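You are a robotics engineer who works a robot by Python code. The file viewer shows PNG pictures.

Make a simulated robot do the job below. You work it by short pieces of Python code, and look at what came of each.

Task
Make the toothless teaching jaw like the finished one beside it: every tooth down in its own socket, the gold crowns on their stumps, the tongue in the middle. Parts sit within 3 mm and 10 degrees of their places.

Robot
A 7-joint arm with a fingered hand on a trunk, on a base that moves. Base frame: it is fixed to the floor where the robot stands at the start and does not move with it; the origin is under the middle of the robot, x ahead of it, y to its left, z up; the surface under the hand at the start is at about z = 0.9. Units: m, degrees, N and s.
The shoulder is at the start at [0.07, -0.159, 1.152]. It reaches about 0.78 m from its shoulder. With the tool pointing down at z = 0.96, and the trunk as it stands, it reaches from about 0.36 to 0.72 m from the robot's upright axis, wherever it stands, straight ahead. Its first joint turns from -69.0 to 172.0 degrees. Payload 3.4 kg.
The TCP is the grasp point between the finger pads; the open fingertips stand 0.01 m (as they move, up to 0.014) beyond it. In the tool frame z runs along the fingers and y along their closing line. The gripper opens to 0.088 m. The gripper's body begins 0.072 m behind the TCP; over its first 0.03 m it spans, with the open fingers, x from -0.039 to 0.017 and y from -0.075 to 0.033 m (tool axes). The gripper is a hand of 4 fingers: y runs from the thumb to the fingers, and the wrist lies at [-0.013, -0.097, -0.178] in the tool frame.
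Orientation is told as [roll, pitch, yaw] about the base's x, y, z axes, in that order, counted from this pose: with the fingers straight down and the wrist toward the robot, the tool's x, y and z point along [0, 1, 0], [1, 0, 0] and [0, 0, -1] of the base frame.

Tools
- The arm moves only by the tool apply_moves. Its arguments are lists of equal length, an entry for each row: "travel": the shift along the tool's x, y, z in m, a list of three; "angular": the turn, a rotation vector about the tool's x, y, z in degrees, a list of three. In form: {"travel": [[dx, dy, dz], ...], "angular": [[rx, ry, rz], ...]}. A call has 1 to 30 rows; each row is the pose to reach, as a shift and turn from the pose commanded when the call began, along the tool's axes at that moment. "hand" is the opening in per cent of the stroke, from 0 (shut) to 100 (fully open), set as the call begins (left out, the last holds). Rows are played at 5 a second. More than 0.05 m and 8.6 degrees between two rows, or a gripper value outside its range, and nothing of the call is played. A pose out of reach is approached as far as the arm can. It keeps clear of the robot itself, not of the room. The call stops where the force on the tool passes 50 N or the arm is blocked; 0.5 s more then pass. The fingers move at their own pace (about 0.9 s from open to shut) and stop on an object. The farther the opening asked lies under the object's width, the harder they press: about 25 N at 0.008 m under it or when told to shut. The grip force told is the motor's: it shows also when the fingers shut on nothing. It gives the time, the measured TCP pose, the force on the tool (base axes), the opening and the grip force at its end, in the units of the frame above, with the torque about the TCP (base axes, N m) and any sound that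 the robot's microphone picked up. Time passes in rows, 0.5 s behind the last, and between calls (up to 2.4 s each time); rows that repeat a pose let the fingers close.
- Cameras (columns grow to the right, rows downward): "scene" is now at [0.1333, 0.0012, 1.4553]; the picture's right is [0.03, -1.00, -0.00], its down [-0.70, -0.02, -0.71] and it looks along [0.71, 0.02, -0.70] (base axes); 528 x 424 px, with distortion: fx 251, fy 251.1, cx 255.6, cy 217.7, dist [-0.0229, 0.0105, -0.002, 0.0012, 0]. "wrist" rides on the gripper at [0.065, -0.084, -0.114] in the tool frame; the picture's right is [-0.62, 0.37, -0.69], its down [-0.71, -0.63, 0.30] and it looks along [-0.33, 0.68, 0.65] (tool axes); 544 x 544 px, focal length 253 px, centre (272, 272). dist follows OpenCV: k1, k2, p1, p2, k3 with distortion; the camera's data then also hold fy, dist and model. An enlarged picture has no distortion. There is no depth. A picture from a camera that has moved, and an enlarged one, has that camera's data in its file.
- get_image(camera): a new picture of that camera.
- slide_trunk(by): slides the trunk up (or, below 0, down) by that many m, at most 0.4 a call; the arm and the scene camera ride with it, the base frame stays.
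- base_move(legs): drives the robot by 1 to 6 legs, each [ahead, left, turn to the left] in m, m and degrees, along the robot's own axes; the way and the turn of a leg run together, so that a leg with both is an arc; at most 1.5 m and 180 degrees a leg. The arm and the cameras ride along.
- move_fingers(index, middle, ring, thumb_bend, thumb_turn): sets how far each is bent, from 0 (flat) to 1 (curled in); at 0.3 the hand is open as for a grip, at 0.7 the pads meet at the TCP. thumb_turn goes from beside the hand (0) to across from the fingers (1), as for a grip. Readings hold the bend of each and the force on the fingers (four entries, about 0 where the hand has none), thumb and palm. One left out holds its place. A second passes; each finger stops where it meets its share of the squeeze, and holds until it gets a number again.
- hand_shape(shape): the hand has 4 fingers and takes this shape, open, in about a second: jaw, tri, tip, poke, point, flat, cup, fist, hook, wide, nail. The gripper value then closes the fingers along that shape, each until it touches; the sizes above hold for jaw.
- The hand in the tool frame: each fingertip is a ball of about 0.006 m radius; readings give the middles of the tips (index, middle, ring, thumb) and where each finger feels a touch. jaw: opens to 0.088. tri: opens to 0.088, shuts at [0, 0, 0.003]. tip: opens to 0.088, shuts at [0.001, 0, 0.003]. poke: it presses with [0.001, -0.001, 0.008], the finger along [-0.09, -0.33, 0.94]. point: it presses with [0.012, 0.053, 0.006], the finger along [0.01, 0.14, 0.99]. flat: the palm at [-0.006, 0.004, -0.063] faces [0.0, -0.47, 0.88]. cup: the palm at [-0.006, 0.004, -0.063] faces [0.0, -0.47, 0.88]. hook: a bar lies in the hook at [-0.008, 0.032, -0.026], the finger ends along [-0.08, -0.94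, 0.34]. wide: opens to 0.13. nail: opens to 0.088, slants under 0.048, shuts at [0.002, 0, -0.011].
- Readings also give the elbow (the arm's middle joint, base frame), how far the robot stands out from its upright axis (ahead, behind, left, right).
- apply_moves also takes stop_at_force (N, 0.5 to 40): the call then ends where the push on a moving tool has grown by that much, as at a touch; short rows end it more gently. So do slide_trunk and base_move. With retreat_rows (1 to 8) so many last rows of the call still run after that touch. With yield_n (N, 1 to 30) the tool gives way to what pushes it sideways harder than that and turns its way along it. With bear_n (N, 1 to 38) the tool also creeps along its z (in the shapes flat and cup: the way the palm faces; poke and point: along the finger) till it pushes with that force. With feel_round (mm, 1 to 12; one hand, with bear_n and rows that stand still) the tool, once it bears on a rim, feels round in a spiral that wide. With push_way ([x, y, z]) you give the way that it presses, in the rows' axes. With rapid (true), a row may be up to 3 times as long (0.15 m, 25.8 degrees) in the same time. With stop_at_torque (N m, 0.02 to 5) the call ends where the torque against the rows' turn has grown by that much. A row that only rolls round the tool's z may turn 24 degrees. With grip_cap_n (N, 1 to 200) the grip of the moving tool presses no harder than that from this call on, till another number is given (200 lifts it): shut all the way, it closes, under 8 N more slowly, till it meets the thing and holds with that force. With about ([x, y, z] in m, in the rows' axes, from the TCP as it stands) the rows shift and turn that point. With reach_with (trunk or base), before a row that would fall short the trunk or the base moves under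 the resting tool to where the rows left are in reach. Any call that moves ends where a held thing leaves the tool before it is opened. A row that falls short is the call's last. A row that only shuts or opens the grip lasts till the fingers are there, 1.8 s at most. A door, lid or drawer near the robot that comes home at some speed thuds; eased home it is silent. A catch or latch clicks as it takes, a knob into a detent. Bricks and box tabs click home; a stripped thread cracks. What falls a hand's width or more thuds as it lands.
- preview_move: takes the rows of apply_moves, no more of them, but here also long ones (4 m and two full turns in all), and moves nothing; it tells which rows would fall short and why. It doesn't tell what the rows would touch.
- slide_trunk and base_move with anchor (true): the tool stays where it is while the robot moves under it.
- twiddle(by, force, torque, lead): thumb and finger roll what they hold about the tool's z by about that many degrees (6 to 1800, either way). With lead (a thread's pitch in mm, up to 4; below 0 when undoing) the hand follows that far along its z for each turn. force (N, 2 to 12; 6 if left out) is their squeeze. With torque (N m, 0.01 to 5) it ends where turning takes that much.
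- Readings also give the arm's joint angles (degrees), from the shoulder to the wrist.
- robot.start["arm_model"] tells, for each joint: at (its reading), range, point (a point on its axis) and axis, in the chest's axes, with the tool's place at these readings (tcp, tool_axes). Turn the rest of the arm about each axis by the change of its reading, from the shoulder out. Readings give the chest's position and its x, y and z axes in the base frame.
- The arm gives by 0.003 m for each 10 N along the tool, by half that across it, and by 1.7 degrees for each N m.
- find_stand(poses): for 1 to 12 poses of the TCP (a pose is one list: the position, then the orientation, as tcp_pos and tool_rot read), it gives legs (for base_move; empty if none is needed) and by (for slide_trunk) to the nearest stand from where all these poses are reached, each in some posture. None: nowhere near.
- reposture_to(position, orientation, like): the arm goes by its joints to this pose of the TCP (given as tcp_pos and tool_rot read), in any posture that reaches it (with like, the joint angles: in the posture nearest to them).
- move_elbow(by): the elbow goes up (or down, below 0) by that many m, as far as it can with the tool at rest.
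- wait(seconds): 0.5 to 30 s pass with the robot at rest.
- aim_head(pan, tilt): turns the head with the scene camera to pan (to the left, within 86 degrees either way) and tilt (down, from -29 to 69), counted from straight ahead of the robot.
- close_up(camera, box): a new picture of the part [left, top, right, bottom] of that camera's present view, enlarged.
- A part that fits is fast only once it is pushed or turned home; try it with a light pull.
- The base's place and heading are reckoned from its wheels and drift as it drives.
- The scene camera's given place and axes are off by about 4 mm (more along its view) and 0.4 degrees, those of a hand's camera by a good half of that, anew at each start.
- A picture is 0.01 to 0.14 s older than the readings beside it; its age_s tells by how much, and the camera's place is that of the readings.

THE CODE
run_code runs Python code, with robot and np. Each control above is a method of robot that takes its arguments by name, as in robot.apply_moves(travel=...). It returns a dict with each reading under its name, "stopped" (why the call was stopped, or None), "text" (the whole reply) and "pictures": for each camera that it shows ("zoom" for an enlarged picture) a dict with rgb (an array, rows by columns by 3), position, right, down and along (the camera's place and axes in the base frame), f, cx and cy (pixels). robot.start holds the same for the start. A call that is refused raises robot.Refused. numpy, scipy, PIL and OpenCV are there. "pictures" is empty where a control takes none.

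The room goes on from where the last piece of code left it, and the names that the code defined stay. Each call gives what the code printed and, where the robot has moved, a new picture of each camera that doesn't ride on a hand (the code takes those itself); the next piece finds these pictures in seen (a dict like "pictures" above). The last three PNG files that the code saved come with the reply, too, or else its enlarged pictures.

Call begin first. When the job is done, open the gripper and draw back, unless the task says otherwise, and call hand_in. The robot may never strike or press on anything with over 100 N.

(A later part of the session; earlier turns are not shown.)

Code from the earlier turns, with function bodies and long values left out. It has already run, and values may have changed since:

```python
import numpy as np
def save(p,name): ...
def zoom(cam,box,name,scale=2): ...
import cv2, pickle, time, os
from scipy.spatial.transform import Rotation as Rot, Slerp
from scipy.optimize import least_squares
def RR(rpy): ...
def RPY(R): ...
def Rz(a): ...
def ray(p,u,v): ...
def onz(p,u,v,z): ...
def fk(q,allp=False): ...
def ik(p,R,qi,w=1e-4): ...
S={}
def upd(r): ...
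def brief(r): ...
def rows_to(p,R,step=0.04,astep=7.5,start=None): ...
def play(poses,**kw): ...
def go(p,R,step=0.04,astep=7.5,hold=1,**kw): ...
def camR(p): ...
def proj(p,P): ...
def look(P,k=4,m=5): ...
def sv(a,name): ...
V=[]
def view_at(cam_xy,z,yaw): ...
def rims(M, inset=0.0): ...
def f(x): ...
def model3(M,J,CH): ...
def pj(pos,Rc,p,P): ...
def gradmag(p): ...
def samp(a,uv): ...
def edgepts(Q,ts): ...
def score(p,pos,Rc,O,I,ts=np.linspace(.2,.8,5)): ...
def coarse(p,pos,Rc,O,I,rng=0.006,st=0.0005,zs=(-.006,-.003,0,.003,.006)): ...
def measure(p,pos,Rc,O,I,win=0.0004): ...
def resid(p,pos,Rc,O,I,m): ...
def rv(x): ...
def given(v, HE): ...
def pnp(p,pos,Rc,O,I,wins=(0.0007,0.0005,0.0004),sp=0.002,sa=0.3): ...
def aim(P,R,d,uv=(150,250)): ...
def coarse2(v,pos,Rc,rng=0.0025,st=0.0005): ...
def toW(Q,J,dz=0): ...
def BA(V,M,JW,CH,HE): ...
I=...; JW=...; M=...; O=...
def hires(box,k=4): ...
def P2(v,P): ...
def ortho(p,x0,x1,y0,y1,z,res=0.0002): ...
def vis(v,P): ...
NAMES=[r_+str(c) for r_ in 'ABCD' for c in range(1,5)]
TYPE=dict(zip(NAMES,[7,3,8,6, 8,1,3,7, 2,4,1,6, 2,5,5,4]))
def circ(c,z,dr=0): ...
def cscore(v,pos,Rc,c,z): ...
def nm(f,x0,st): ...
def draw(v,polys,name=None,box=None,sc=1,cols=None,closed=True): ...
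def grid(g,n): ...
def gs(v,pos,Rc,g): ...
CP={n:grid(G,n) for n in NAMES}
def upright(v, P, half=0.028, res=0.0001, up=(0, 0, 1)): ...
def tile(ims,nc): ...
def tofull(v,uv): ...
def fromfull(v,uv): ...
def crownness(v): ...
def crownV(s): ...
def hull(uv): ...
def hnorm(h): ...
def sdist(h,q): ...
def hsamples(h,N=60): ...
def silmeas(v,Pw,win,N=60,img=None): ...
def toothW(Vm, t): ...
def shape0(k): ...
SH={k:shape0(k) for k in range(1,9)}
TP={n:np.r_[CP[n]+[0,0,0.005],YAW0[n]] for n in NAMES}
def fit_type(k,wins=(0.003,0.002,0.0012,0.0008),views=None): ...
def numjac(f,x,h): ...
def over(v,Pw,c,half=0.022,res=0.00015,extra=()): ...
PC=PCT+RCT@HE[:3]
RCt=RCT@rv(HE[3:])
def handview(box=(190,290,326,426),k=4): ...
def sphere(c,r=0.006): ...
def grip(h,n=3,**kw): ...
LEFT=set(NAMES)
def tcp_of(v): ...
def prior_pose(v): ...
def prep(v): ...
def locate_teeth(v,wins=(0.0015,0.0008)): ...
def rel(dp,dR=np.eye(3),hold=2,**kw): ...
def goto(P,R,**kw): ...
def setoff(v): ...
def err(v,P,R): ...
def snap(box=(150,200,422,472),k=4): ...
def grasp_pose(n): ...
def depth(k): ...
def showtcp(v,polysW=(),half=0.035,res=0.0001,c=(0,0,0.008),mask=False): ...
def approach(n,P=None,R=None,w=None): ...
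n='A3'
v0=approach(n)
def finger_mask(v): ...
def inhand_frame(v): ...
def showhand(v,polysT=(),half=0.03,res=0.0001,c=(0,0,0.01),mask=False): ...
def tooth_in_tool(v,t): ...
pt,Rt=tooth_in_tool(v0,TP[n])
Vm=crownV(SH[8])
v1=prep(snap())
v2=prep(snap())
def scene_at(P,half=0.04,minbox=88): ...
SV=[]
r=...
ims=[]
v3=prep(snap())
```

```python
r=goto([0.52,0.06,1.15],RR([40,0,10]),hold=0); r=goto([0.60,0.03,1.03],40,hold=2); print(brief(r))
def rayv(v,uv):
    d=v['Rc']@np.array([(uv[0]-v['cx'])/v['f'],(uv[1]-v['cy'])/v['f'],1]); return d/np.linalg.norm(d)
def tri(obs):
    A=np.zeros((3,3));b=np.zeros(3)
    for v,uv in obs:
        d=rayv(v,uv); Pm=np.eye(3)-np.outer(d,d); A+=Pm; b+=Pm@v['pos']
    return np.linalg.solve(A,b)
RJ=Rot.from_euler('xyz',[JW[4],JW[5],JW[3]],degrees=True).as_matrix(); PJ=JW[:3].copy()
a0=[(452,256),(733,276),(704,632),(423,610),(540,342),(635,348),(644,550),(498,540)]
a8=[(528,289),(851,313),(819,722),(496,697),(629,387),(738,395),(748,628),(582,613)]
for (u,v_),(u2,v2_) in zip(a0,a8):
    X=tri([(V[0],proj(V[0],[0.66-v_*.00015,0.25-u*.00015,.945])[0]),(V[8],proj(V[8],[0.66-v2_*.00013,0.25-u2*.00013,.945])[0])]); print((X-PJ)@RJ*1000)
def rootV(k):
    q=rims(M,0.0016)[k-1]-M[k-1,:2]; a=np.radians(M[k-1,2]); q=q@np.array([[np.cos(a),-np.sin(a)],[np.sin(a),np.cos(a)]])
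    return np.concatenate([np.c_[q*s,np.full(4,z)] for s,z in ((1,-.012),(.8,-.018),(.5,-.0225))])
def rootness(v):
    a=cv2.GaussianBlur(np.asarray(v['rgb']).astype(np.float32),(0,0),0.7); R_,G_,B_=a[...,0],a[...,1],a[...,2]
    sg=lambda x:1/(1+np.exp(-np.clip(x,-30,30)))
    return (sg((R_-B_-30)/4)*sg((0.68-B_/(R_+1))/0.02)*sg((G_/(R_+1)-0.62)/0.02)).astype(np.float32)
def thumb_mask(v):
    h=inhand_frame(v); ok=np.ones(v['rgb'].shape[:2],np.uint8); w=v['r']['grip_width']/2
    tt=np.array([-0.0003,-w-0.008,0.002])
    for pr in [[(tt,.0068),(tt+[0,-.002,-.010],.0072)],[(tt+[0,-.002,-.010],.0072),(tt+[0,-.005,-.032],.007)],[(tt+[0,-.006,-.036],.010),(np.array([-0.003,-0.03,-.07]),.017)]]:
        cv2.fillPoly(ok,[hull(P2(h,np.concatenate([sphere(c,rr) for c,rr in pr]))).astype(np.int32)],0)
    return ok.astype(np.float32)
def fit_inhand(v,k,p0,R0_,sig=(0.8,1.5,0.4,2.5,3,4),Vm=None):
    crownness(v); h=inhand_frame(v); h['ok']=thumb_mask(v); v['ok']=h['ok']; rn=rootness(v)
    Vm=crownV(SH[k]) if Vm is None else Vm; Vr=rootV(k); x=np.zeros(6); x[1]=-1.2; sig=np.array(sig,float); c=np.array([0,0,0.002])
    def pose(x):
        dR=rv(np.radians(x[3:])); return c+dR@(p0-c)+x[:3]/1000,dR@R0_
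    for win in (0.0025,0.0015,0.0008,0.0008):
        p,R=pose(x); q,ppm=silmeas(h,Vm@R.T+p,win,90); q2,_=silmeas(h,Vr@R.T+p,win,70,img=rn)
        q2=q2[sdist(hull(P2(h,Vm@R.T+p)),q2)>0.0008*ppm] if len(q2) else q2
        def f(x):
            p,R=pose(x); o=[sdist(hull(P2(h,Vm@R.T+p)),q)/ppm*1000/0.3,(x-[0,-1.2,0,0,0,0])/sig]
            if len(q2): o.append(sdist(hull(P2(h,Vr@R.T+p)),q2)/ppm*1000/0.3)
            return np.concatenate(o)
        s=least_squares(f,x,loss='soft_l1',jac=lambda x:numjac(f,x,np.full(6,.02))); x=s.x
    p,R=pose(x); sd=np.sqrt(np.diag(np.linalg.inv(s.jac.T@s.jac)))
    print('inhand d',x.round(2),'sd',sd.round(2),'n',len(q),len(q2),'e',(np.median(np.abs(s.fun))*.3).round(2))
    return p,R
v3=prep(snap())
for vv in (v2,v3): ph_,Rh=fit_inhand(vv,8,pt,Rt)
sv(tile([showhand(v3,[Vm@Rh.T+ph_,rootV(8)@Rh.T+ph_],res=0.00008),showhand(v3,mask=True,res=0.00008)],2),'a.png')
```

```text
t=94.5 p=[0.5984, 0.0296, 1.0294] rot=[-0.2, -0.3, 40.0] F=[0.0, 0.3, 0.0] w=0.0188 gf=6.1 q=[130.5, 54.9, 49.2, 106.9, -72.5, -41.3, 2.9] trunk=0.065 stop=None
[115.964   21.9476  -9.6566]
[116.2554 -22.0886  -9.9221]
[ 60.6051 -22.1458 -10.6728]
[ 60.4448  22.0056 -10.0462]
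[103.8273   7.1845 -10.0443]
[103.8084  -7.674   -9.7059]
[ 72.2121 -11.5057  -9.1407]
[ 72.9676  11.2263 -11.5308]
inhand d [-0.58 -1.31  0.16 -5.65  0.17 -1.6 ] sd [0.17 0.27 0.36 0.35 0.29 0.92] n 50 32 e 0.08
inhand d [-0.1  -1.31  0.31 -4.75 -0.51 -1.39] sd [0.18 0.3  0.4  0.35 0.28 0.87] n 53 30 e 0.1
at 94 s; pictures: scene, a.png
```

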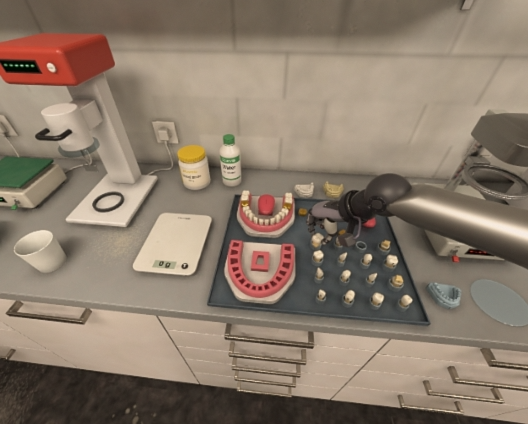

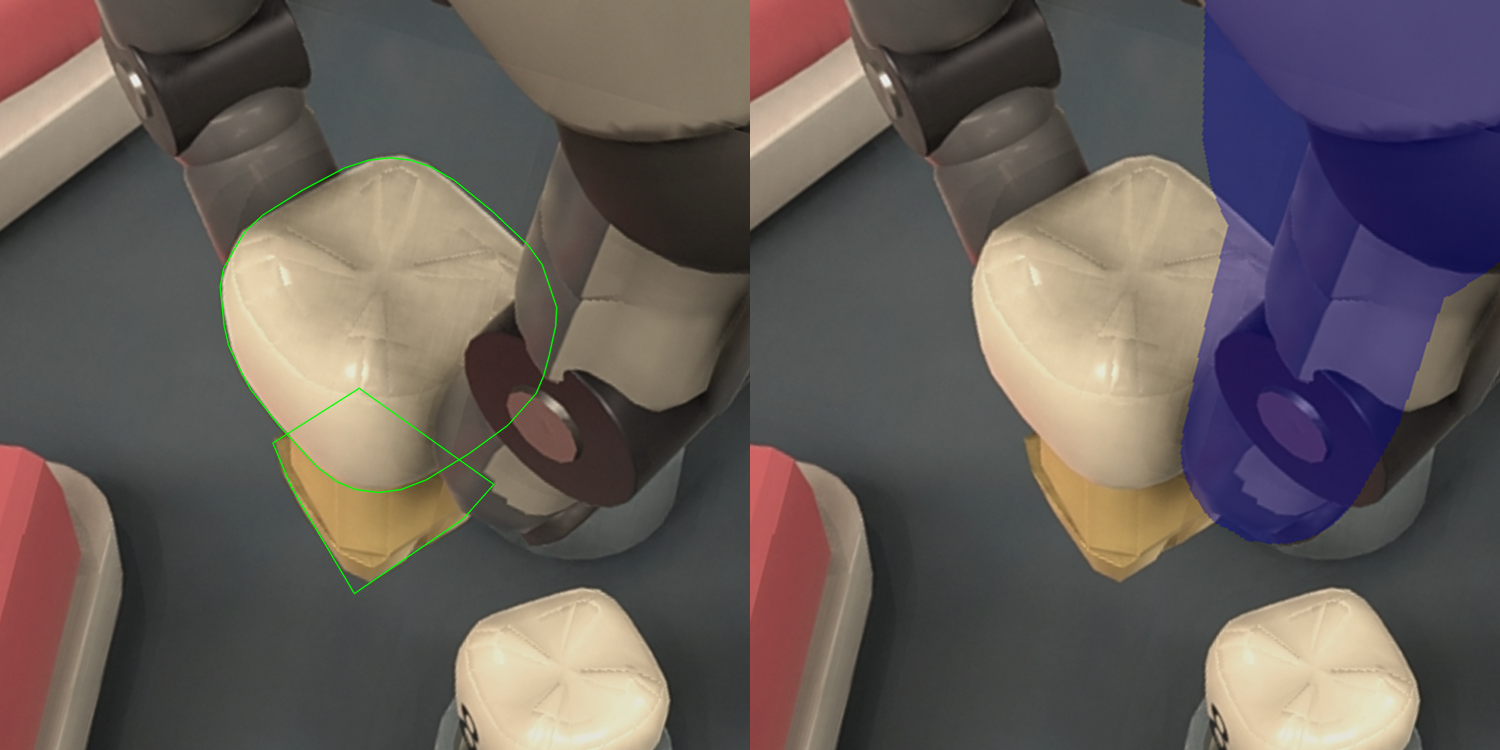

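```python
def rootV(k,rp=None):
    rp=RP if rp is None else rp
    ins,z0,s1,s2,z2,n1,n2=rp
    q=rims(M,ins/1000)[k-1]-M[k-1,:2]; a=np.radians(M[k-1,2]); q=q@np.array([[np.cos(a),-np.sin(a)],[np.sin(a),np.cos(a)]])
    l=np.abs(q[:,0]).max(); w1=abs(q[0,1]); w2=abs(q[1,1]); out=[np.c_[q,np.full(4,-z0/1000)]]
    ph2=np.linspace(0,2*np.pi,16,endpoint=False)
    for s,z,n in ((s1,(z0+z2)/2,n1),(s2,z2,n2)):
        cx=np.sign(np.cos(ph2))*np.abs(np.cos(ph2))**n; cy=np.sign(np.sin(ph2))*np.abs(np.sin(ph2))**n
        out.append(np.c_[s*l*cx,s*cy*((w1+w2)/2-(w1-w2)/2*cx),np.full(16,-z/1000)])
    return np.concatenate(out)
RP=np.array([1.6,12,.85,.5,22.5,.4,.6])
HV=[]
for z in SV:
    R=RR(z['r']['tool_rot']); p=np.array(z['r']['tcp_pos']); h=dict(z); h['pos']=R.T@(z['pos']-p); h['Rc']=R.T@z['Rc']; crownness(h); h['ok']=np.ones_like(h['ok']); h['rn']=rootness(h)
    # first alignment from the overlay: shift seen in the upright picture
    HV.append(h)
for h,(du,dv) in zip(HV,((4.3,1.8),(5.0,1.0),(3.2,2.2))):
    u=upright(h,[0,0,.012],0.028,0.0001,up=(0,0,-1)); h['pos0']=h['pos']-(u['Rc'][:,0]*du+u['Rc'][:,1]*dv)/1000
WV=[]
for vv in (v2,v3):
    h=inhand_frame(vv); h['ok']=thumb_mask(vv); h['rn']=rootness(vv); WV.append(h)
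x=np.r_[0,-1.3,0,0,0,0,RP,np.zeros(9)]; c=np.array([0,0,.002])
def un(x):
    dR=rv(np.radians(x[3:6])); return c+dR@(pt-c)+x[:3]/1000,dR@Rt,rootV(8,x[6:13]),[dict(h,pos=h['pos0']+x[13+3*i:16+3*i]/1000) for i,h in enumerate(HV)]+WV
for win in (.002,.0015,.001,.0007):
    p,R,Vr,vs=un(x); ms=[]
    for h in vs:
        q,ppm=silmeas(h,Vm@R.T+p,win,90); q2,_=silmeas(h,Vr@R.T+p,win,70,img=h['rn']); q2=q2[sdist(hull(P2(h,Vm@R.T+p)),q2)>0.0008*ppm]; ms.append((q,q2,ppm))
    def f(x):
        p,R,Vr,vs=un(x); o=[x[:6]/[1,2,.5,5,5,5],(x[6:13]-RP)/[.5,2,.2,.2,3,.3,.3],x[13:]/3]
        for h,(q,q2,ppm) in zip(vs,ms): o+=[sdist(hull(P2(h,Vm@R.T+p)),q)/ppm*1000/0.3,sdist(hull(P2(h,Vr@R.T+p)),q2)/ppm*1000/0.2]
        return np.concatenate(o)
    x=least_squares(f,x,loss='cauchy',jac=lambda x:numjac(f,x,np.full(len(x),.01))).x
print(x.round(2)); p,R,Vr,vs=un(x)
ims=[]
for h in vs[:4]:
    u=upright(h,[0,0,.012],0.028,0.00012,up=(0,0,-1)); ims.append(draw(u,[hull(P2(u,Vm@R.T+p)),hull(P2(u,Vr@R.T+p))]))
sv(tile(ims,2),'a.png'); xj=x.copy()
```

```text
code26:9: RuntimeWarning: divide by zero encountered in power
  cx=np.sign(np.cos(ph2))*np.abs(np.cos(ph2))**n; cy=np.sign(np.sin(ph2))*np.abs(np.sin(ph2))**n
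code26:9: RuntimeWarning: invalid value encountered in multiply
  cx=np.sign(np.cos(ph2))*np.abs(np.cos(ph2))**n; cy=np.sign(np.sin(ph2))*np.abs(np.sin(ph2))**n
[-0.49 -0.9   0.7  -2.12  0.51 -0.71  1.47 10.93  0.82 -0.46 22.18  0.02  0.58 -0.27 -0.37  0.43 -0.68 -0.18 -0.83  0.52  0.09  0.14]
at 94 s; pictures: a.png
```

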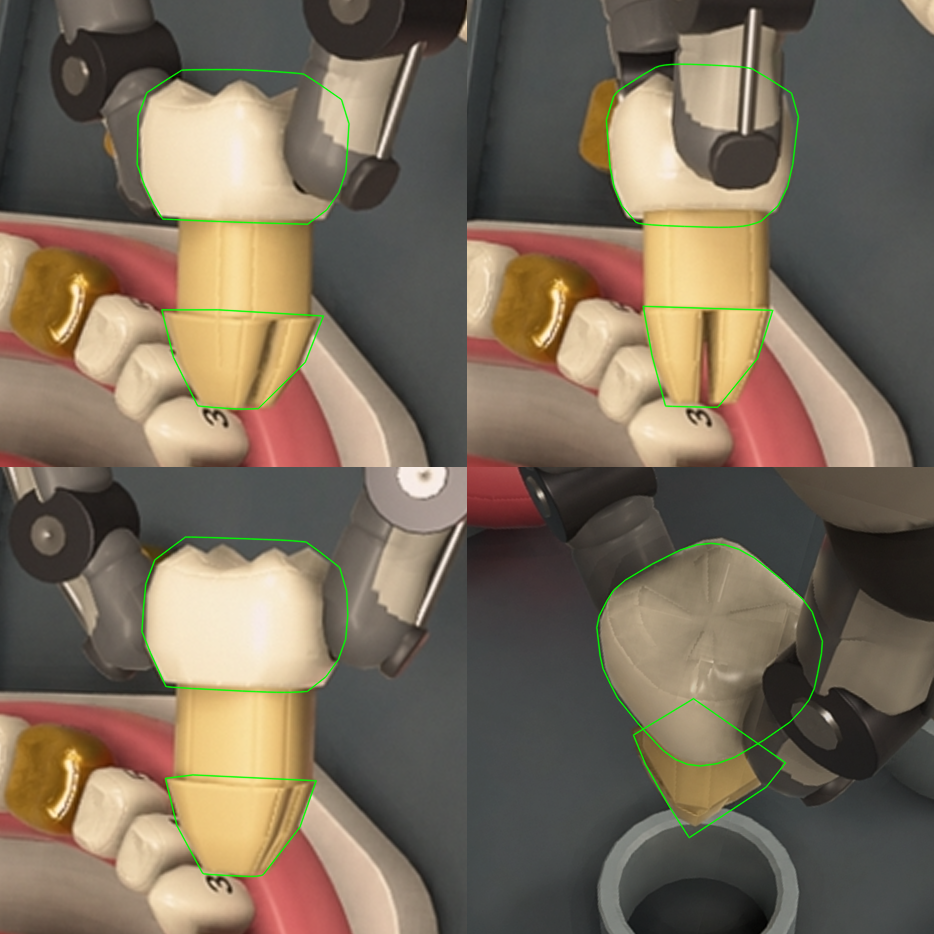

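```python
ph_,Rh=p.copy(),R.copy()
RP=np.array([1.5,11.9,.8,.46,22.8,.35,.6])
BASE={k:(TP[[n for n in NAMES if TYPE[n]==k][0]][2]-CP[[n for n in NAMES if TYPE[n]==k][0]][2])-0.0058 for k in (1,2,3,4,5,7,8)}; BASE[6]=0.0; print(BASE)
def rootK(k): return rootV(k)-[0,0,BASE[k]]
# tongue block as a 17th and 18th outline (jaw frame)
BLK=np.array([[.1161,.022],[.1161,-.022],[.0605,-.022],[.0605,.022]]); HOLE=np.array([[.1038,.0074],[.1038,-.0074],[.0726,-.0114],[.0726,.0114]]); ZB=-0.010
PLACED={}
def sock(side,k):
    sg=1 if side=='L' else -1
    return PJ+RJ@np.array([M[k-1,0],sg*M[k-1,1],0]),RJ@Rz(sg*M[k-1,2])
def sidx(side,k): return (k-1) if side=='L' else 7+k
def locate_jaw(v,held=None,wins=(0.0009,0.0005,0.0004),search=True):
    p0,R0_=prior_pose(v); v['pos'],v['Rc']=p0.copy(),R0_.copy()
    ok=finger_mask(v); h=inhand_frame(v)
    if held is not None: cv2.fillPoly(ok,[hull(P2(h,held)).astype(np.int32)],0)
    for key,W in PLACED.items(): cv2.fillPoly(ok,[hull(P2(v,W)).astype(np.int32)],0)
    ok=cv2.erode(ok,np.ones((21,21))); v['ok']=ok
    free=[i for i in range(16) if i not in [sidx(*kk) for kk in PLACED if kk[0] in 'LR']]
    O2=np.concatenate([O[free],OB]); I2=np.concatenate([I[free],IB])
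    x=np.zeros(6); n=0; e=0
    if search and len(free)>0:
        best=(-1,None)
        for dx in np.arange(-.0012,.00121,.0003):
            for dy in np.arange(-.0012,.00121,.0003):
                sc=score(v,p0+[dx,dy,0],R0_,O2,I2)-0.15*(dx*dx+dy*dy)/1e-6
                if sc>best[0]: best=(sc,[dx,dy,0])
        x[:3]=np.array(best[1])*1000; wins=wins[1:]
    for win in wins:
        m=measure(v,p0+x[:3]/1000,rv(x[3:]/1000)@R0_,O2,I2,win)
        if len(m): m=m[samp(ok,m[:,3:5])>.99]
        if len(m)<4: break
        def f(x): return np.r_[resid(v,p0+x[:3]/1000,rv(x[3:]/1000)@R0_,O2,I2,m)/0.4,x[:3]/0.4,x[3:]/1.2]
        s=least_squares(f,x,loss='cauchy',jac=lambda x:numjac(f,x,np.full(6,.01))); x=s.x; n=len(m); e=np.median(np.abs(s.fun[:-6]))*.4
    v['pos']=p0+x[:3]/1000; v['Rc']=rv(x[3:]/1000)@R0_; v['info']=f'n={n} e={e:.2f}px d={x[:3].round(2)}'
    return v
# refine the block outline from the calibration views
def blk(x):
    hole=np.array([[x[0],x[2]],[x[0],-x[2]],[x[1],-x[3]],[x[1],x[3]]]); s=(x[3]-x[2])/(x[0]-x[1]); k=np.sqrt(1+s*s); c=x[5]
    hi=np.array([[x[0]-c,x[2]-c*(k-s)],[x[0]-c,-x[2]+c*(k-s)],[x[1]+c,-x[3]+c*(k+s)],[x[1]+c,x[3]-c*(k+s)]])
    return toW(hole[None],JW,x[4]),toW(hi[None],JW,x[4]-x[6])
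xb=np.array([.1042,.0724,.0076,.0116,ZB,.0008,.0008])
for win in (.0008,.0005,.0004):
    OB,IB=blk(xb); ms=[(v,measure(v,v['pos'],v['Rc'],OB,IB,win)) for v in V]; ms=[m for m in ms if len(m[1])]
    s=least_squares(lambda x:np.concatenate([resid(v,v['pos'],v['Rc'],*blk(x/1000),m)/.3 for v,m in ms]+[(x-xb*1000)/1]),xb*1000,loss='cauchy'); xb=s.x/1000
print(xb*1000,len(s.fun),np.median(np.abs(s.fun))*.3); OB,IB=blk(xb)
def place_pose(side,k,ph_,Rh,h):
    c,Rs=sock(side,k); R=Rs@Rh.T; return c+RJ[:,2]*(h+BASE[k])-R@ph_,R
def heldpts(k,ph_,Rh): return np.concatenate([crownV(SH[k]),rootK(k)])@Rh.T+ph_
def servo_jaw(P,R,held,n=3,tol=0.3,tag=''):
    for i in range(n):
        v=locate_jaw(hires((0,136,408,544)),held); e,a=err(v,P,R); print(tag,v['info'],e.round(2),a.round(2)); setoff(v)
        if np.abs(e[:2]).max()<tol or i==n-1: break
        r=goto(P,R,hold=3)
    return v
k=8; side='R'; held=heldpts(k,ph_,Rh)
P,R=place_pose(side,k,ph_,Rh,0.028); print(P,RPY(R))
r=goto([P[0],P[1],1.02],R,hold=0); r=goto(P+[0,0,.008],R,step=.015,hold=3); print(brief(r))
v=servo_jaw(P+[0,0,.008],R,held,n=1)
r=goto(P,R,hold=3); v=servo_jaw(P,R,held)
pp,RRr=tcp_of(v); u=upright(v,pp+[0,0,-.02],0.05,0.0001)
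draw(u,[P2(u,O[i]) for i in range(16)]+[hull(P2(u,rootK(k)@Rh.T@RRr.T+ph_@RRr.T+pp)),P2(u,OB[0])],'a.png')
```

```text
{1: np.float64(0.0006640152547790212), 2: np.float64(0.0002598735295896992), 3: np.float64(0.0007529519829977682), 4: np.float64(-8.566438428697642e-06), 5: np.float64(-0.0005080693982076612), 7: np.float64(0.00039631296230749347), 8: np.float64(-0.0009505273789501556), 6: 0.0}
[103.8609  72.7947   7.3353  11.3619 -10.1987   0.2435   0.2784] 7 0.0
[0.6333 0.0906 0.9837] [-0.7418  2.4533 84.8132]
t=98.3 p=[0.6319, 0.0912, 0.9896] rot=[-0.8, 2.5, 84.9] F=[-1.1, -0.5, -0.7] w=0.0188 gf=5.9 q=[105.8, 37.6, 68.6, 77.2, -46.4, -60.2, -58.6] trunk=0.065 stop=None
 n=141 e=0.06px d=[-0.33 -0.73  0.16] [-1.71  0.17 -1.57] [-0.04 -0.07 -0.07]
 n=122 e=0.06px d=[ 0.27  0.35 -0.66] [ 0.01 -0.1   0.46] [-0.04 -0.08 -0.06]
at 99 s; pictures: scene, a.png
```

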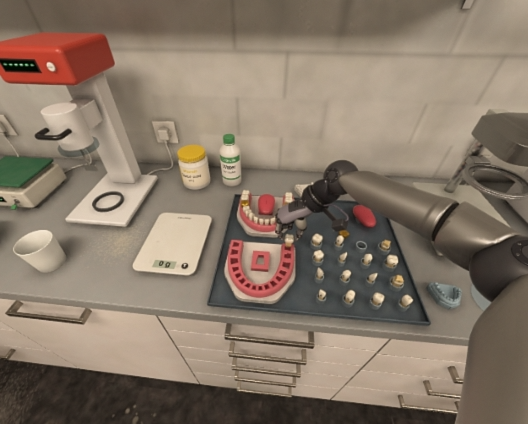

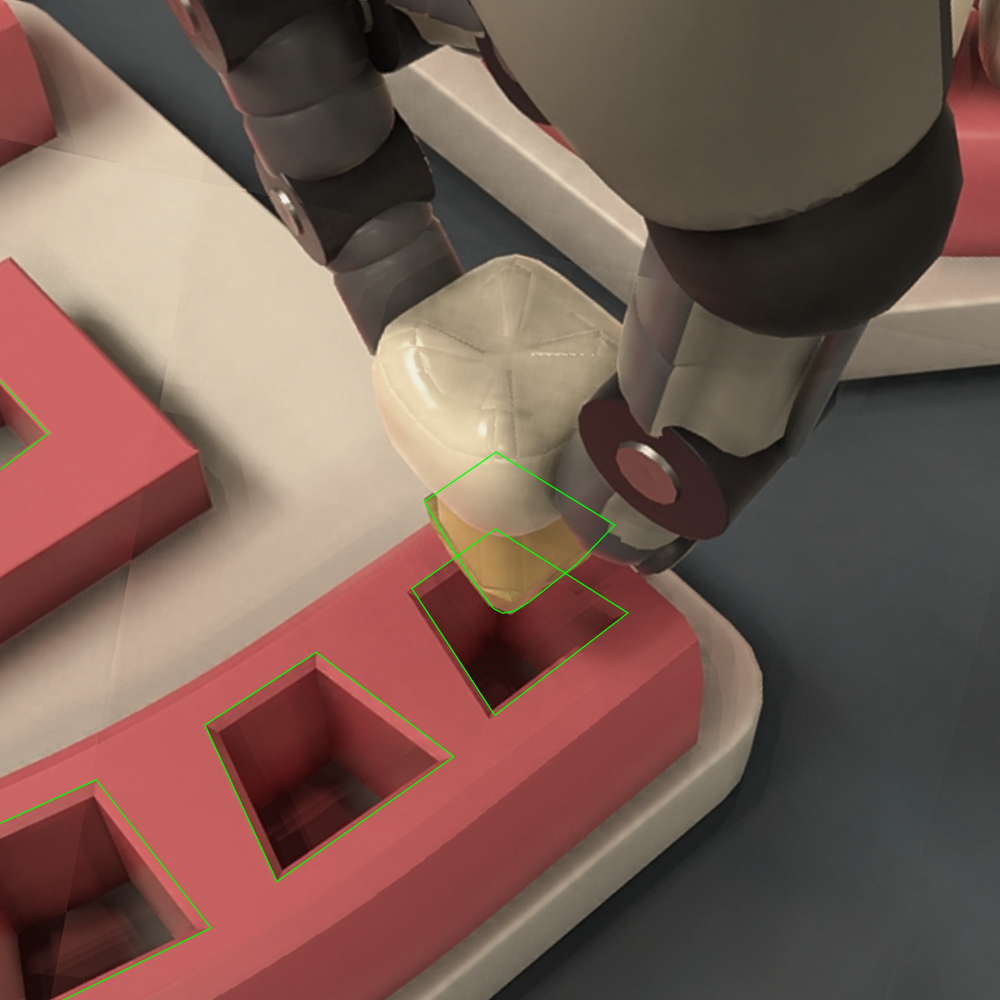

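```python
P,R=place_pose(side,k,ph_,Rh,0.0145)
r=goto(P,R,step=.004,hold=2,stop_at_force=4); print(brief(r))
v=servo_jaw(P,R,held); va=v
P,R=place_pose(side,k,ph_,Rh,0.002)
r=goto(P,R,step=.002,hold=2,stop_at_force=4); print(brief(r),r['fingertips'],r['finger forces'])
v=servo_jaw(P,R,held,n=1)
sv(tile([showhand(x,[crownV(SH[k])@Rh.T+ph_],half=.035) for x in (va,v)],2),'a.png')
z=scene_at(S['p'],0.04); sv(cv2.resize(z['rgb'],None,fx=2,fy=2,interpolation=cv2.INTER_CUBIC),'b.png')
```

```text
t=100.6 p=[0.6322, 0.0903, 0.9699] rot=[-0.8, 2.5, 84.9] F=[0.0, -0.8, -0.8] w=0.0188 gf=5.6 q=[103.8, 37.3, 67.9, 76.7, -46.6, -58.3, -60.1] trunk=0.065 stop=None
 n=102 e=0.06px d=[ 0.45 -0.67  0.24] [-0.   -0.52 -0.18] [-0.06 -0.09 -0.06]
 n=103 e=0.07px d=[ 0.16 -0.56  0.14] [0.87 0.37 0.99] [-0.03 -0.11 -0.08]
 n=98 e=0.06px d=[-0.06  0.09 -0.82] [-0.29  0.22 -0.04] [-0.05 -0.09 -0.07]
t=104.4 p=[0.6327, 0.0913, 0.9589] rot=[-0.3, 2.4, 85.1] F=[-0.3, -0.3, 0.4] w=0.0188 gf=5.8 q=[102.4, 36.9, 67.6, 75.9, -46.1, -57.8, -61.4] trunk=0.065 stop=None [[-0.0001, 0.0129, 0.0028], [-0.0069, -0.0022, -0.0485], [-0.0213, -0.0038, -0.0548], [0.0002, -0.0175, 0.0023]] [5.4, 0.1, 0.1, 0.0, 5.0, 0.0]
 n=96 e=0.07px d=[ 0.5  -0.94 -0.79] [-0.32 -0.19  0.56] [0.11 0.39 0.28]
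at 104 s; pictures: scene, a.png, b.png
```

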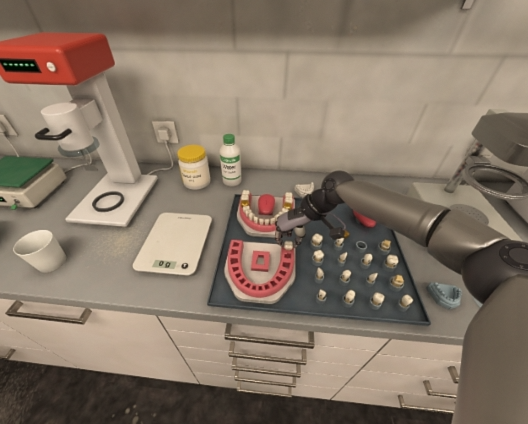

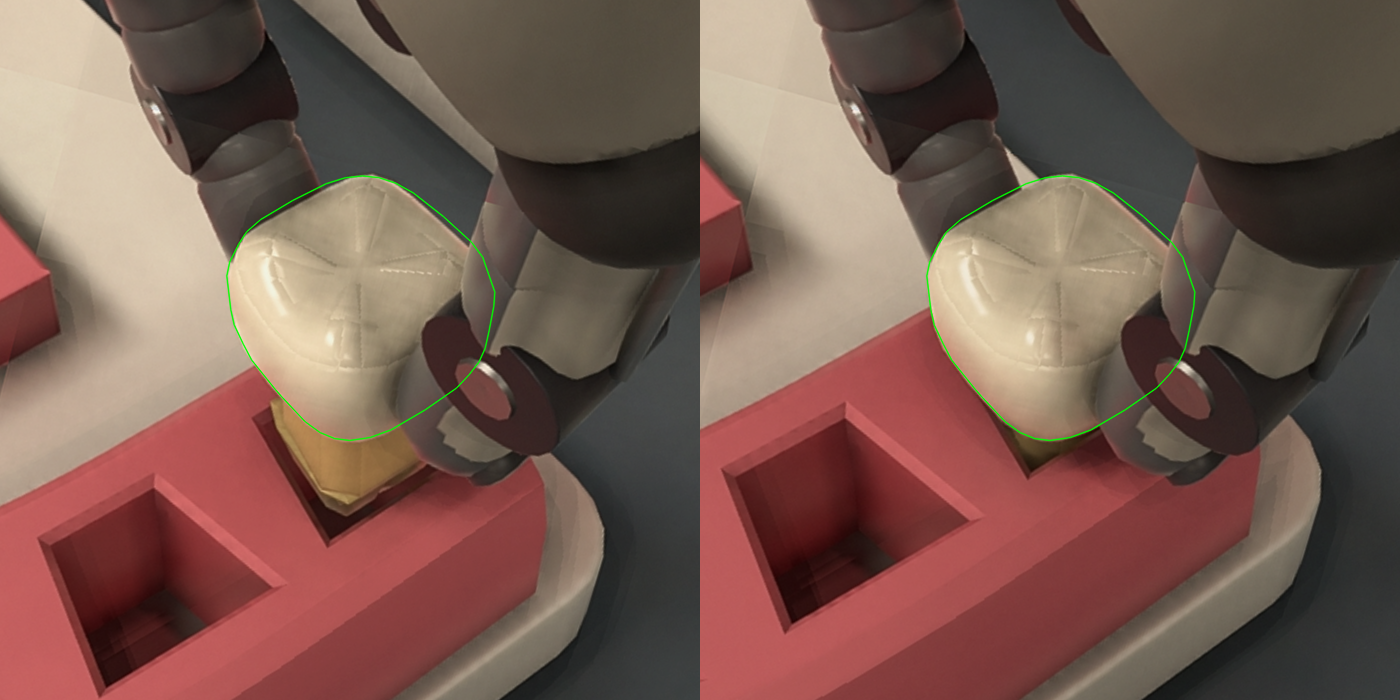

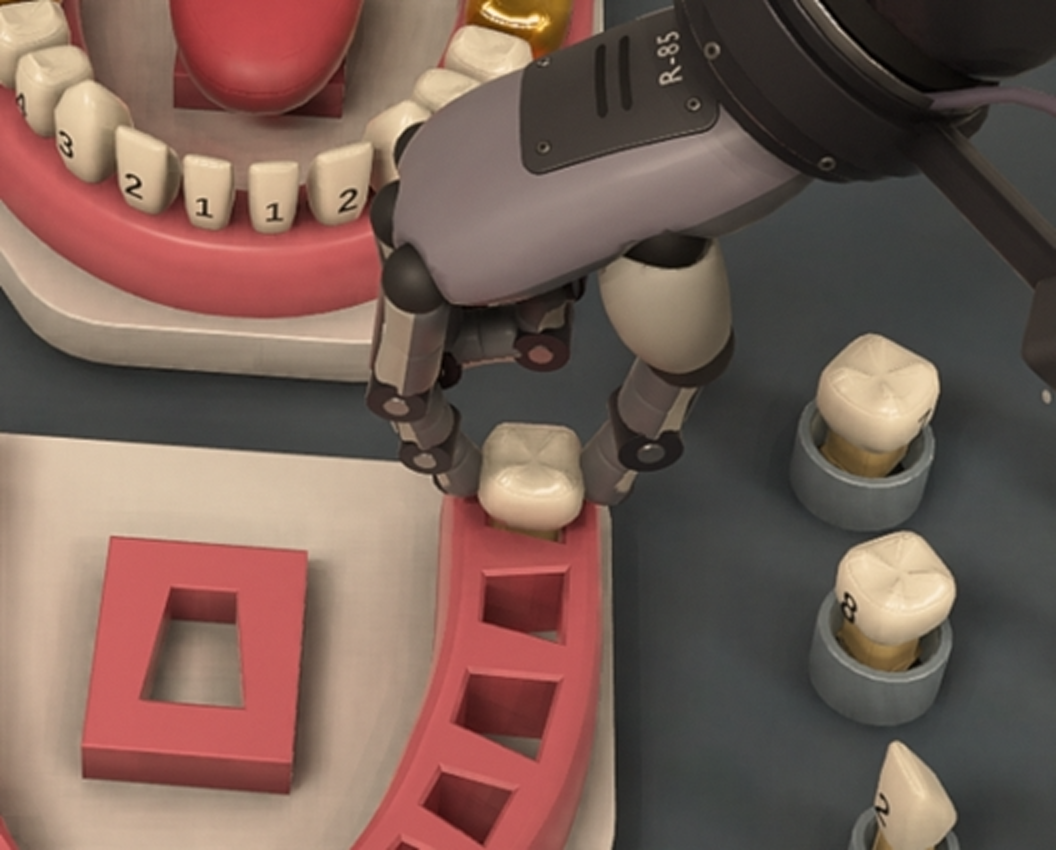

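```python
P,R=place_pose(side,k,ph_,Rh,-0.002)
r=goto(P,R,step=.001,hold=2,stop_at_force=2.5); print(r['text'])
v=locate_jaw(hires((0,136,408,544)),held); P0,_=place_pose(side,k,ph_,Rh,0); print(v['info'],err(v,P0,R)); setoff(v)
r=grip((depth(k)+0.008)/0.088*100,4); print(brief(r))
r=rel(np.array([0,0,0.035]),step=.008,hold=2); print(brief(r))
def seatedW(side,k,h=0.0):
    c,Rs=sock(side,k); return (crownV(SH[k])+[0,0,h+BASE[k]])@Rs.T+c
PLACED[(side,k)]=seatedW(side,k); LEFT.discard('A3')
v=locate_jaw(hires((0,136,408,544))); print(v['info'])
u=upright(v,sock(side,k)[0]+[0,0,.008],0.03,0.00008); draw(u,[hull(P2(u,seatedW(side,k)))],'a.png')
```

```text
t: 105.8
tcp_pos: [0.6316, 0.0908, 0.9573]
tool_rot: [-0.8, 2.3, 85.1]
wrist_force: [0.0, 0.3, 0.7]
moment: [-0.01, -0.04, -0.04]
grip_width: 0.0188
grip_force: 6.1
shape: tip
bend: [0.63, 1.0, 1.0, 0.6, 1.0]
finger forces: [5.5, 0.0, 0.0, 0.0, 5.3, 0.0]
fingertips: [[-0.0001, 0.0129, 0.0028], [-0.0069, -0.0022, -0.0485], [-0.0213, -0.0038, -0.0548], [0.0002, -0.0175, 0.0023]]
touch: [[0.0006, 0.0101, 0.003], -, -, [0.0, -0.0122, 0.0022]]
joint angles: [102.4, 37.2, 67.4, 76.5, -46.4, -57.0, -61.4]
elbow: [0.3868, -0.144, 1.1926]
joints allow a turn about the tool's z of: [40.0, -60.0]
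trunk travel left (down, up): [-0.776, 0.064]
robot x, y, heading: [0.0786, 0.1604, 0.0]
stands out: [0.606, 0.248, 0.257, 0.382]
chest position: [0.0803, 0.1597, 1.1521]
chest axes: [[1.0, 0.0003, -0.0008], [-0.0003, 1.0, 0.0011], [0.0008, -0.0011, 1.0]]
head pan, tilt: [1.6, 44.5]
stopped in row 5: the force on the tool changed by as much as was asked; the commanded pose now lies on the row's line, as far along as the tool got
n=87 e=0.06px d=[ 0.54 -0.46 -0.94] (array([-0.6008, -0.0557,  0.6578]), array([ 0.1854, -0.0687,  0.2636]))
t=107.7 p=[0.6335, 0.0892, 0.9556] rot=[-0.8, 2.2, 85.1] F=[0.3, -0.6, -0.1] w=0.0307 gf=0.1 q=[102.3, 37.4, 67.4, 76.6, -46.4, -57.0, -61.6] trunk=0.064 stop=None
t=109.2 p=[0.6325, 0.0895, 0.9897] rot=[-0.8, 2.2, 85.1] F=[-0.8, -0.3, 0.3] w=0.0307 gf=0.1 q=[106.2, 37.3, 67.7, 76.5, -45.1, -60.3, -59.9] trunk=0.064 stop=None
n=129 e=0.05px d=[ 0.91 -0.79 -0.32]
at 109 s; pictures: scene, a.png
```

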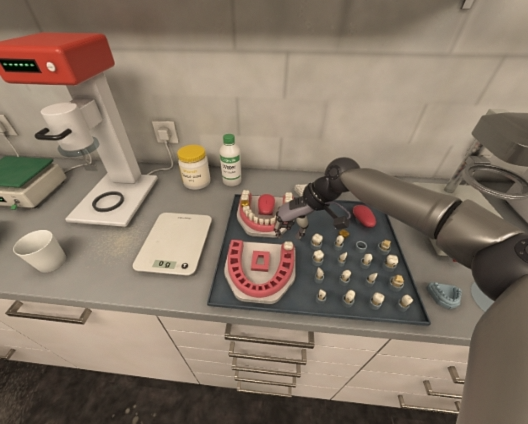

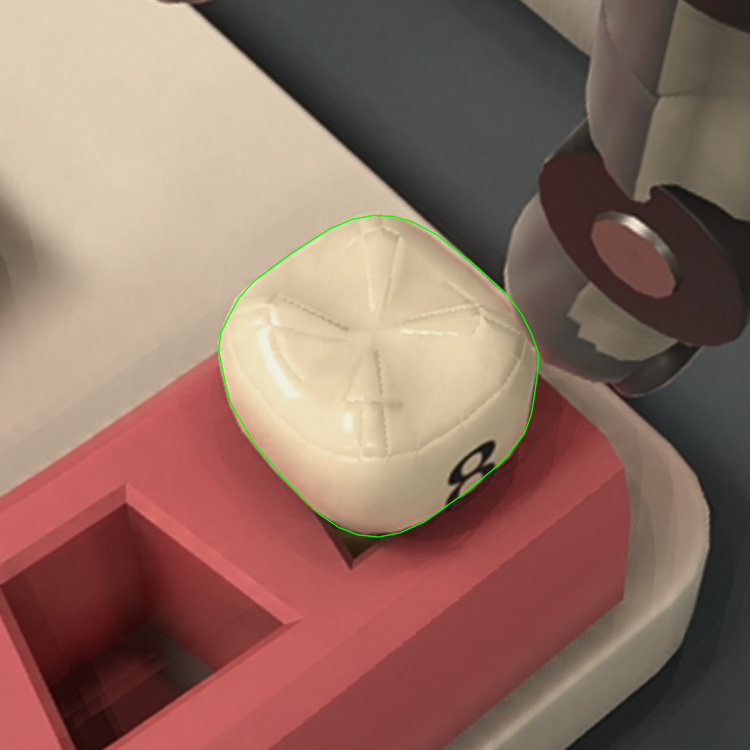

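```python
def fit_inhand(v,k,p0,R0_,sig=(0.7,1.2,0.4,1.5,2,3),y0=-0.4,quiet=False):
    crownness(v); h=inhand_frame(v); h['ok']=thumb_mask(v); v['ok']=h['ok']; rn=rootness(v)
    Vm=crownV(SH[k]); Vr=rootK(k); x0=np.array([0,y0,0,0,0,0.]); x=x0.copy(); sig=np.array(sig,float); c=np.array([0,0,0.002])
    def pose(x):
        dR=rv(np.radians(x[3:])); return c+dR@(p0-c)+x[:3]/1000,dR@R0_
    for win in (0.003,0.002,0.0012,0.0008):
        p,R=pose(x); q,ppm=silmeas(h,Vm@R.T+p,win,90); q2,_=silmeas(h,Vr@R.T+p,win,70,img=rn)
        q2=q2[sdist(hull(P2(h,Vm@R.T+p)),q2)>0.0008*ppm] if len(q2) else q2
        def f(x):
            p,R=pose(x); o=[sdist(hull(P2(h,Vm@R.T+p)),q)/ppm*1000/0.4]
            if len(q2): o.append(sdist(hull(P2(h,Vr@R.T+p)),q2)/ppm*1000/0.6)
            o=np.concatenate(o); return np.r_[o/(1+o*o)**.25,(x-x0)/sig]
        s=least_squares(f,x,jac=lambda x:numjac(f,x,np.full(6,.02))); x=s.x
    p,R=pose(x); sd=np.sqrt(np.diag(np.linalg.inv(s.jac.T@s.jac))); e=np.mean(np.abs(s.fun[:-6]))*.4
    if not quiet: print('inhand d',x.round(2),'sd',sd.round(2),'n',len(q),len(q2),'e',e.round(2))
    H['x']=x; H['e']=e; H['n']=(len(q),len(q2))
    return p,R
H={}
fit_inhand(v3,8,pt,Rt,y0=-1.2); fit_inhand(v2,8,pt,Rt,y0=-1.2)
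PIN=np.array([0.0003,-0.0016,0.0023])
def pick(n,cap=6):
    k=TYPE[n]; v0=approach(n)
    if S['r']['stopped']: raise RuntimeError('stopped on approach')
    pt,Rt=tooth_in_tool(v0,TP[n])
    r=grip(0,6,grip_cap_n=cap); print('grip',r['grip_width'],r['finger forces'],r.get('touch'),r['fingertips'][0],r['fingertips'][3])
    v1=hires((190,270,326,406)) 
    r=rel(np.array([0,0,0.045]),step=0.006,hold=2); print(brief(r)); LEFT.discard(n)
    v2=snap(); p,R=fit_inhand(v2,k,pt,Rt)
    H.update(name=n,k=k,p=p,R=R,v0=v0,v2=v2,pt=pt,Rt=Rt); Vm=crownV(SH[k])
    sv(tile([showhand(v0,[Vm@Rt.T+pt],half=.027,res=.00008),showhand(v2,[Vm@R.T+p,rootK(k)@R.T+p],half=.027,res=.00008)],2),'a.png')
def fit_seated(v,side,k):
    c,Rs=sock(side,k); Vm=crownV(SH[k])+[0,0,BASE[k]]; crownness(v); ok=finger_mask(v); v['ok']=ok; x=np.zeros(3)
    for win in (.002,.001):
        q,ppm=silmeas(v,(Vm+x/1000)@Rs.T+c,win,80)
        if len(q)<8: return None
        f=lambda x:np.r_[sdist(hull(P2(v,(Vm+x/1000)@Rs.T+c)),q)/ppm*1000/.3,x/[.4,.4,3]]
        x=least_squares(f,x,loss='cauchy',jac=lambda x:numjac(f,x,np.full(3,.02))).x
    return x.round(2),len(q)
def place(side,hend=-0.0015,release=True):
    k,ph_,Rh=H['k'],H['p'],H['R']; held=H.get('held') if k==6 else heldpts(k,ph_,Rh)
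    P,R=place_pose(side,k,ph_,Rh,0.030)
    r=goto([*S['p'][:2],1.03],S['R'],hold=0)
    r=goto([P[0],P[1],1.03],R,hold=0); r=goto(P+[0,0,.016],R,step=.015,hold=3); print(brief(r))
    v=servo_jaw(P+[0,0,.016],R,held,n=1,tag='high')
    P,R=place_pose(side,k,ph_,Rh,0.025)
    r=goto(P,R,step=.006,hold=2,stop_at_force=3)
    if r['stopped']: print('STOP',r['text']); return False
    v=servo_jaw(P,R,held,tag='h25',tol=.4); va=v
    P,R=place_pose(side,k,ph_,Rh,0.0145)
    r=goto(P,R,step=.003,hold=2,stop_at_force=3)
    v=servo_jaw(P,R,held,n=1 if r['stopped'] else 2,tag='h14',tol=.45); vb=v
    sv(tile([showhand(x,[held],half=.03) for x in (va,vb)],2),'b.png')
    if r['stopped']: print('STOP',r['text']); return False
    P,R=place_pose(side,k,ph_,Rh,hend)
    r=goto(P,R,step=.0015,hold=2,stop_at_force=2.5); print(brief(r),r['finger forces'])
    v=locate_jaw(hires((0,136,408,544)),held); P0,_=place_pose(side,k,ph_,Rh,0); e,a=err(v,P0,R); print('end',v['info'],e.round(2),a.round(2)); setoff(v)
    sv(tile([showhand(x,[held],half=.03,res=.00012) for x in (va,vb,v)],3),'b.png')
    if e[2]>2.5: print('NOT DOWN'); return False
    if release: letgo(side,k)
    return True
def letgo(side,k,w=None):
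    r=grip(((w or depth(k))+0.008)/0.088*100,4)
    r=rel(np.array([0,0,0.04]),step=.008,hold=2); print(brief(r))
    PLACED[(side,k)]=seatedW(side,k)
    v=locate_jaw(hires((0,136,408,544))); print(v['info'],'seat',fit_seated(v,side,k) if k!=6 else ''); H['vend']=v
    u=upright(v,sock(side,k)[0]+[0,0,.008],0.035,0.0001); draw(u,[hull(P2(u,seatedW(side,k)))],'c.png')
pick('A1')
```

```text
inhand d [-0.04 -1.44  0.18 -2.8   0.87 -1.16] sd [0.17 0.26 0.34 0.5  0.48 1.28] n 53 34 e 0.1
inhand d [-0.52 -1.37  0.04 -3.58  1.55 -1.53] sd [0.17 0.26 0.34 0.5  0.5  1.31] n 50 33 e 0.11
hover n=107 e=0.13 d=[ 0.38 -0.39  0.05] [-0.1317  0.0575  1.6678] [ 0.0769 -0.1733 -0.3638]
at n=123 e=0.11 d=[ 0.51 -0.05  0.63] [-0.0677  0.0237 -1.2621] [0.1869 0.3396 0.0517]
at n=126 e=0.11 d=[0.76 0.13 0.24] [-0.1302 -0.2704 -0.0678] [-0.2239 -0.0963  0.0621]
t=115.1 p=[0.6744, 0.0046, 0.9408] rot=[-0.1, 0.1, 48.9] F=[0.5, 0.4, -0.2] w=0.0356 gf=0.0 q=[108.0, 45.4, 55.6, 79.5, -52.8, -38.6, -33.6] trunk=0.064 stop=None
grip 0.0198 [5.3, 0.0, 0.0, 0.1, 5.3, 0.1] [[-0.0003, 0.0103, 0.0042], None, None, [-0.0004, -0.0138, 0.0033]] [-0.0001, 0.014, 0.003] [0.0004, -0.0179, 0.0019]
t=120.1 p=[0.6734, 0.0056, 0.9858] rot=[-0.1, 0.1, 48.9] F=[0.6, 0.8, -0.3] w=0.0197 gf=6.1 q=[111.9, 46.2, 57.9, 79.9, -54.0, -44.0, -30.8] trunk=0.064 stop=None
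inhand d [-0.32 -0.55  0.05 -1.53  1.45 -1.87] sd [0.16 0.26 0.34 0.51 0.5  1.3 ] n 54 32 e 0.13
at 120 s; pictures: scene, a.png
```

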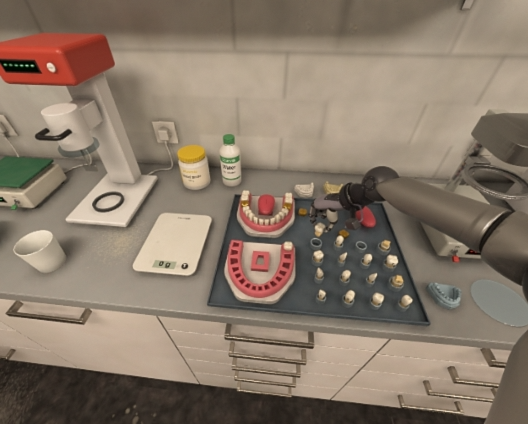

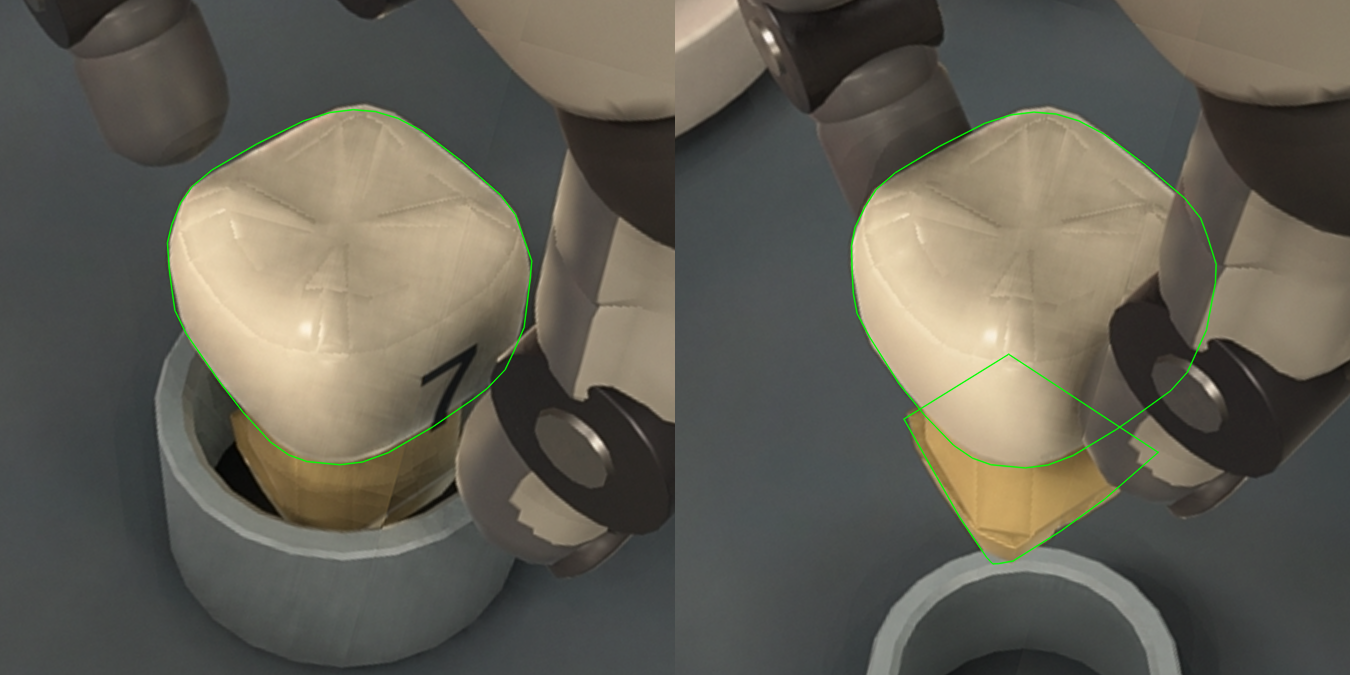

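```python
print(place('R'))
```

```text
t=123.6 p=[0.6073, 0.0937, 1.0007] rot=[-1.7, 1.8, 81.3] F=[0.4, -0.9, -0.2] w=0.0194 gf=5.9 q=[111.2, 42.1, 65.0, 87.8, -48.1, -54.6, -51.2] trunk=0.064 stop=None
high n=150 e=0.05px d=[ 0.13 -1.03  0.23] [ 1.08 -0.43 -0.98] [0.02 0.11 0.03]
h25 n=141 e=0.05px d=[ 0.24 -0.55 -0.49] [-1.55  0.87 -0.26] [0.01 0.1  0.  ]
h25 n=137 e=0.04px d=[ 0.18 -0.98 -0.58] [ 0.44 -0.22 -0.17] [ 0.1  -0.34  0.  ]
h25 n=140 e=0.05px d=[ 0.33  0.35 -0.57] [-0.06 -0.17  1.1 ] [-0.22  0.12 -0.  ]
h14 n=135 e=0.05px d=[-0.11 -1.09  0.26] [ 0.45  0.06 -0.23] [-0.18  0.12  0.02]
h14 n=66 e=0.47px d=[-0.21 -1.48  0.16] [-0.53  0.02  0.68] [ 0.24 -0.14  0.03]
t=132.3 p=[0.6076, 0.0938, 0.9584] rot=[-1.7, 1.7, 81.3] F=[-0.4, 0.1, 1.5] w=0.0192 gf=6.4 q=[107.2, 41.9, 62.8, 88.3, -49.0, -49.1, -53.7] trunk=0.064 stop=stopped in row 13: the force on the tool changed by as much as was asked; the commanded pose now lies on the row's line, as far along as the tool got [5.1, 0.1, 0.0, 0.1, 6.0, 0.0]
end n=117 e=0.06px d=[ 0.87 -0.17 -0.4 ] [0.54 0.04 1.02] [ 0.26 -0.15  0.07]
t=135.8 p=[0.6084, 0.0935, 0.998] rot=[-1.8, 1.6, 81.2] F=[0.0, 0.1, -0.1] w=0.0312 gf=0.2 q=[111.7, 42.2, 63.5, 88.3, -47.2, -53.0, -52.0] trunk=0.064 stop=None
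n=133 e=0.05px d=[-0.12 -0.69 -1.12] seat (array([ 0.5 , -0.25,  0.45]), 48)
True
at 136 s; pictures: scene, b.png, c.png
```

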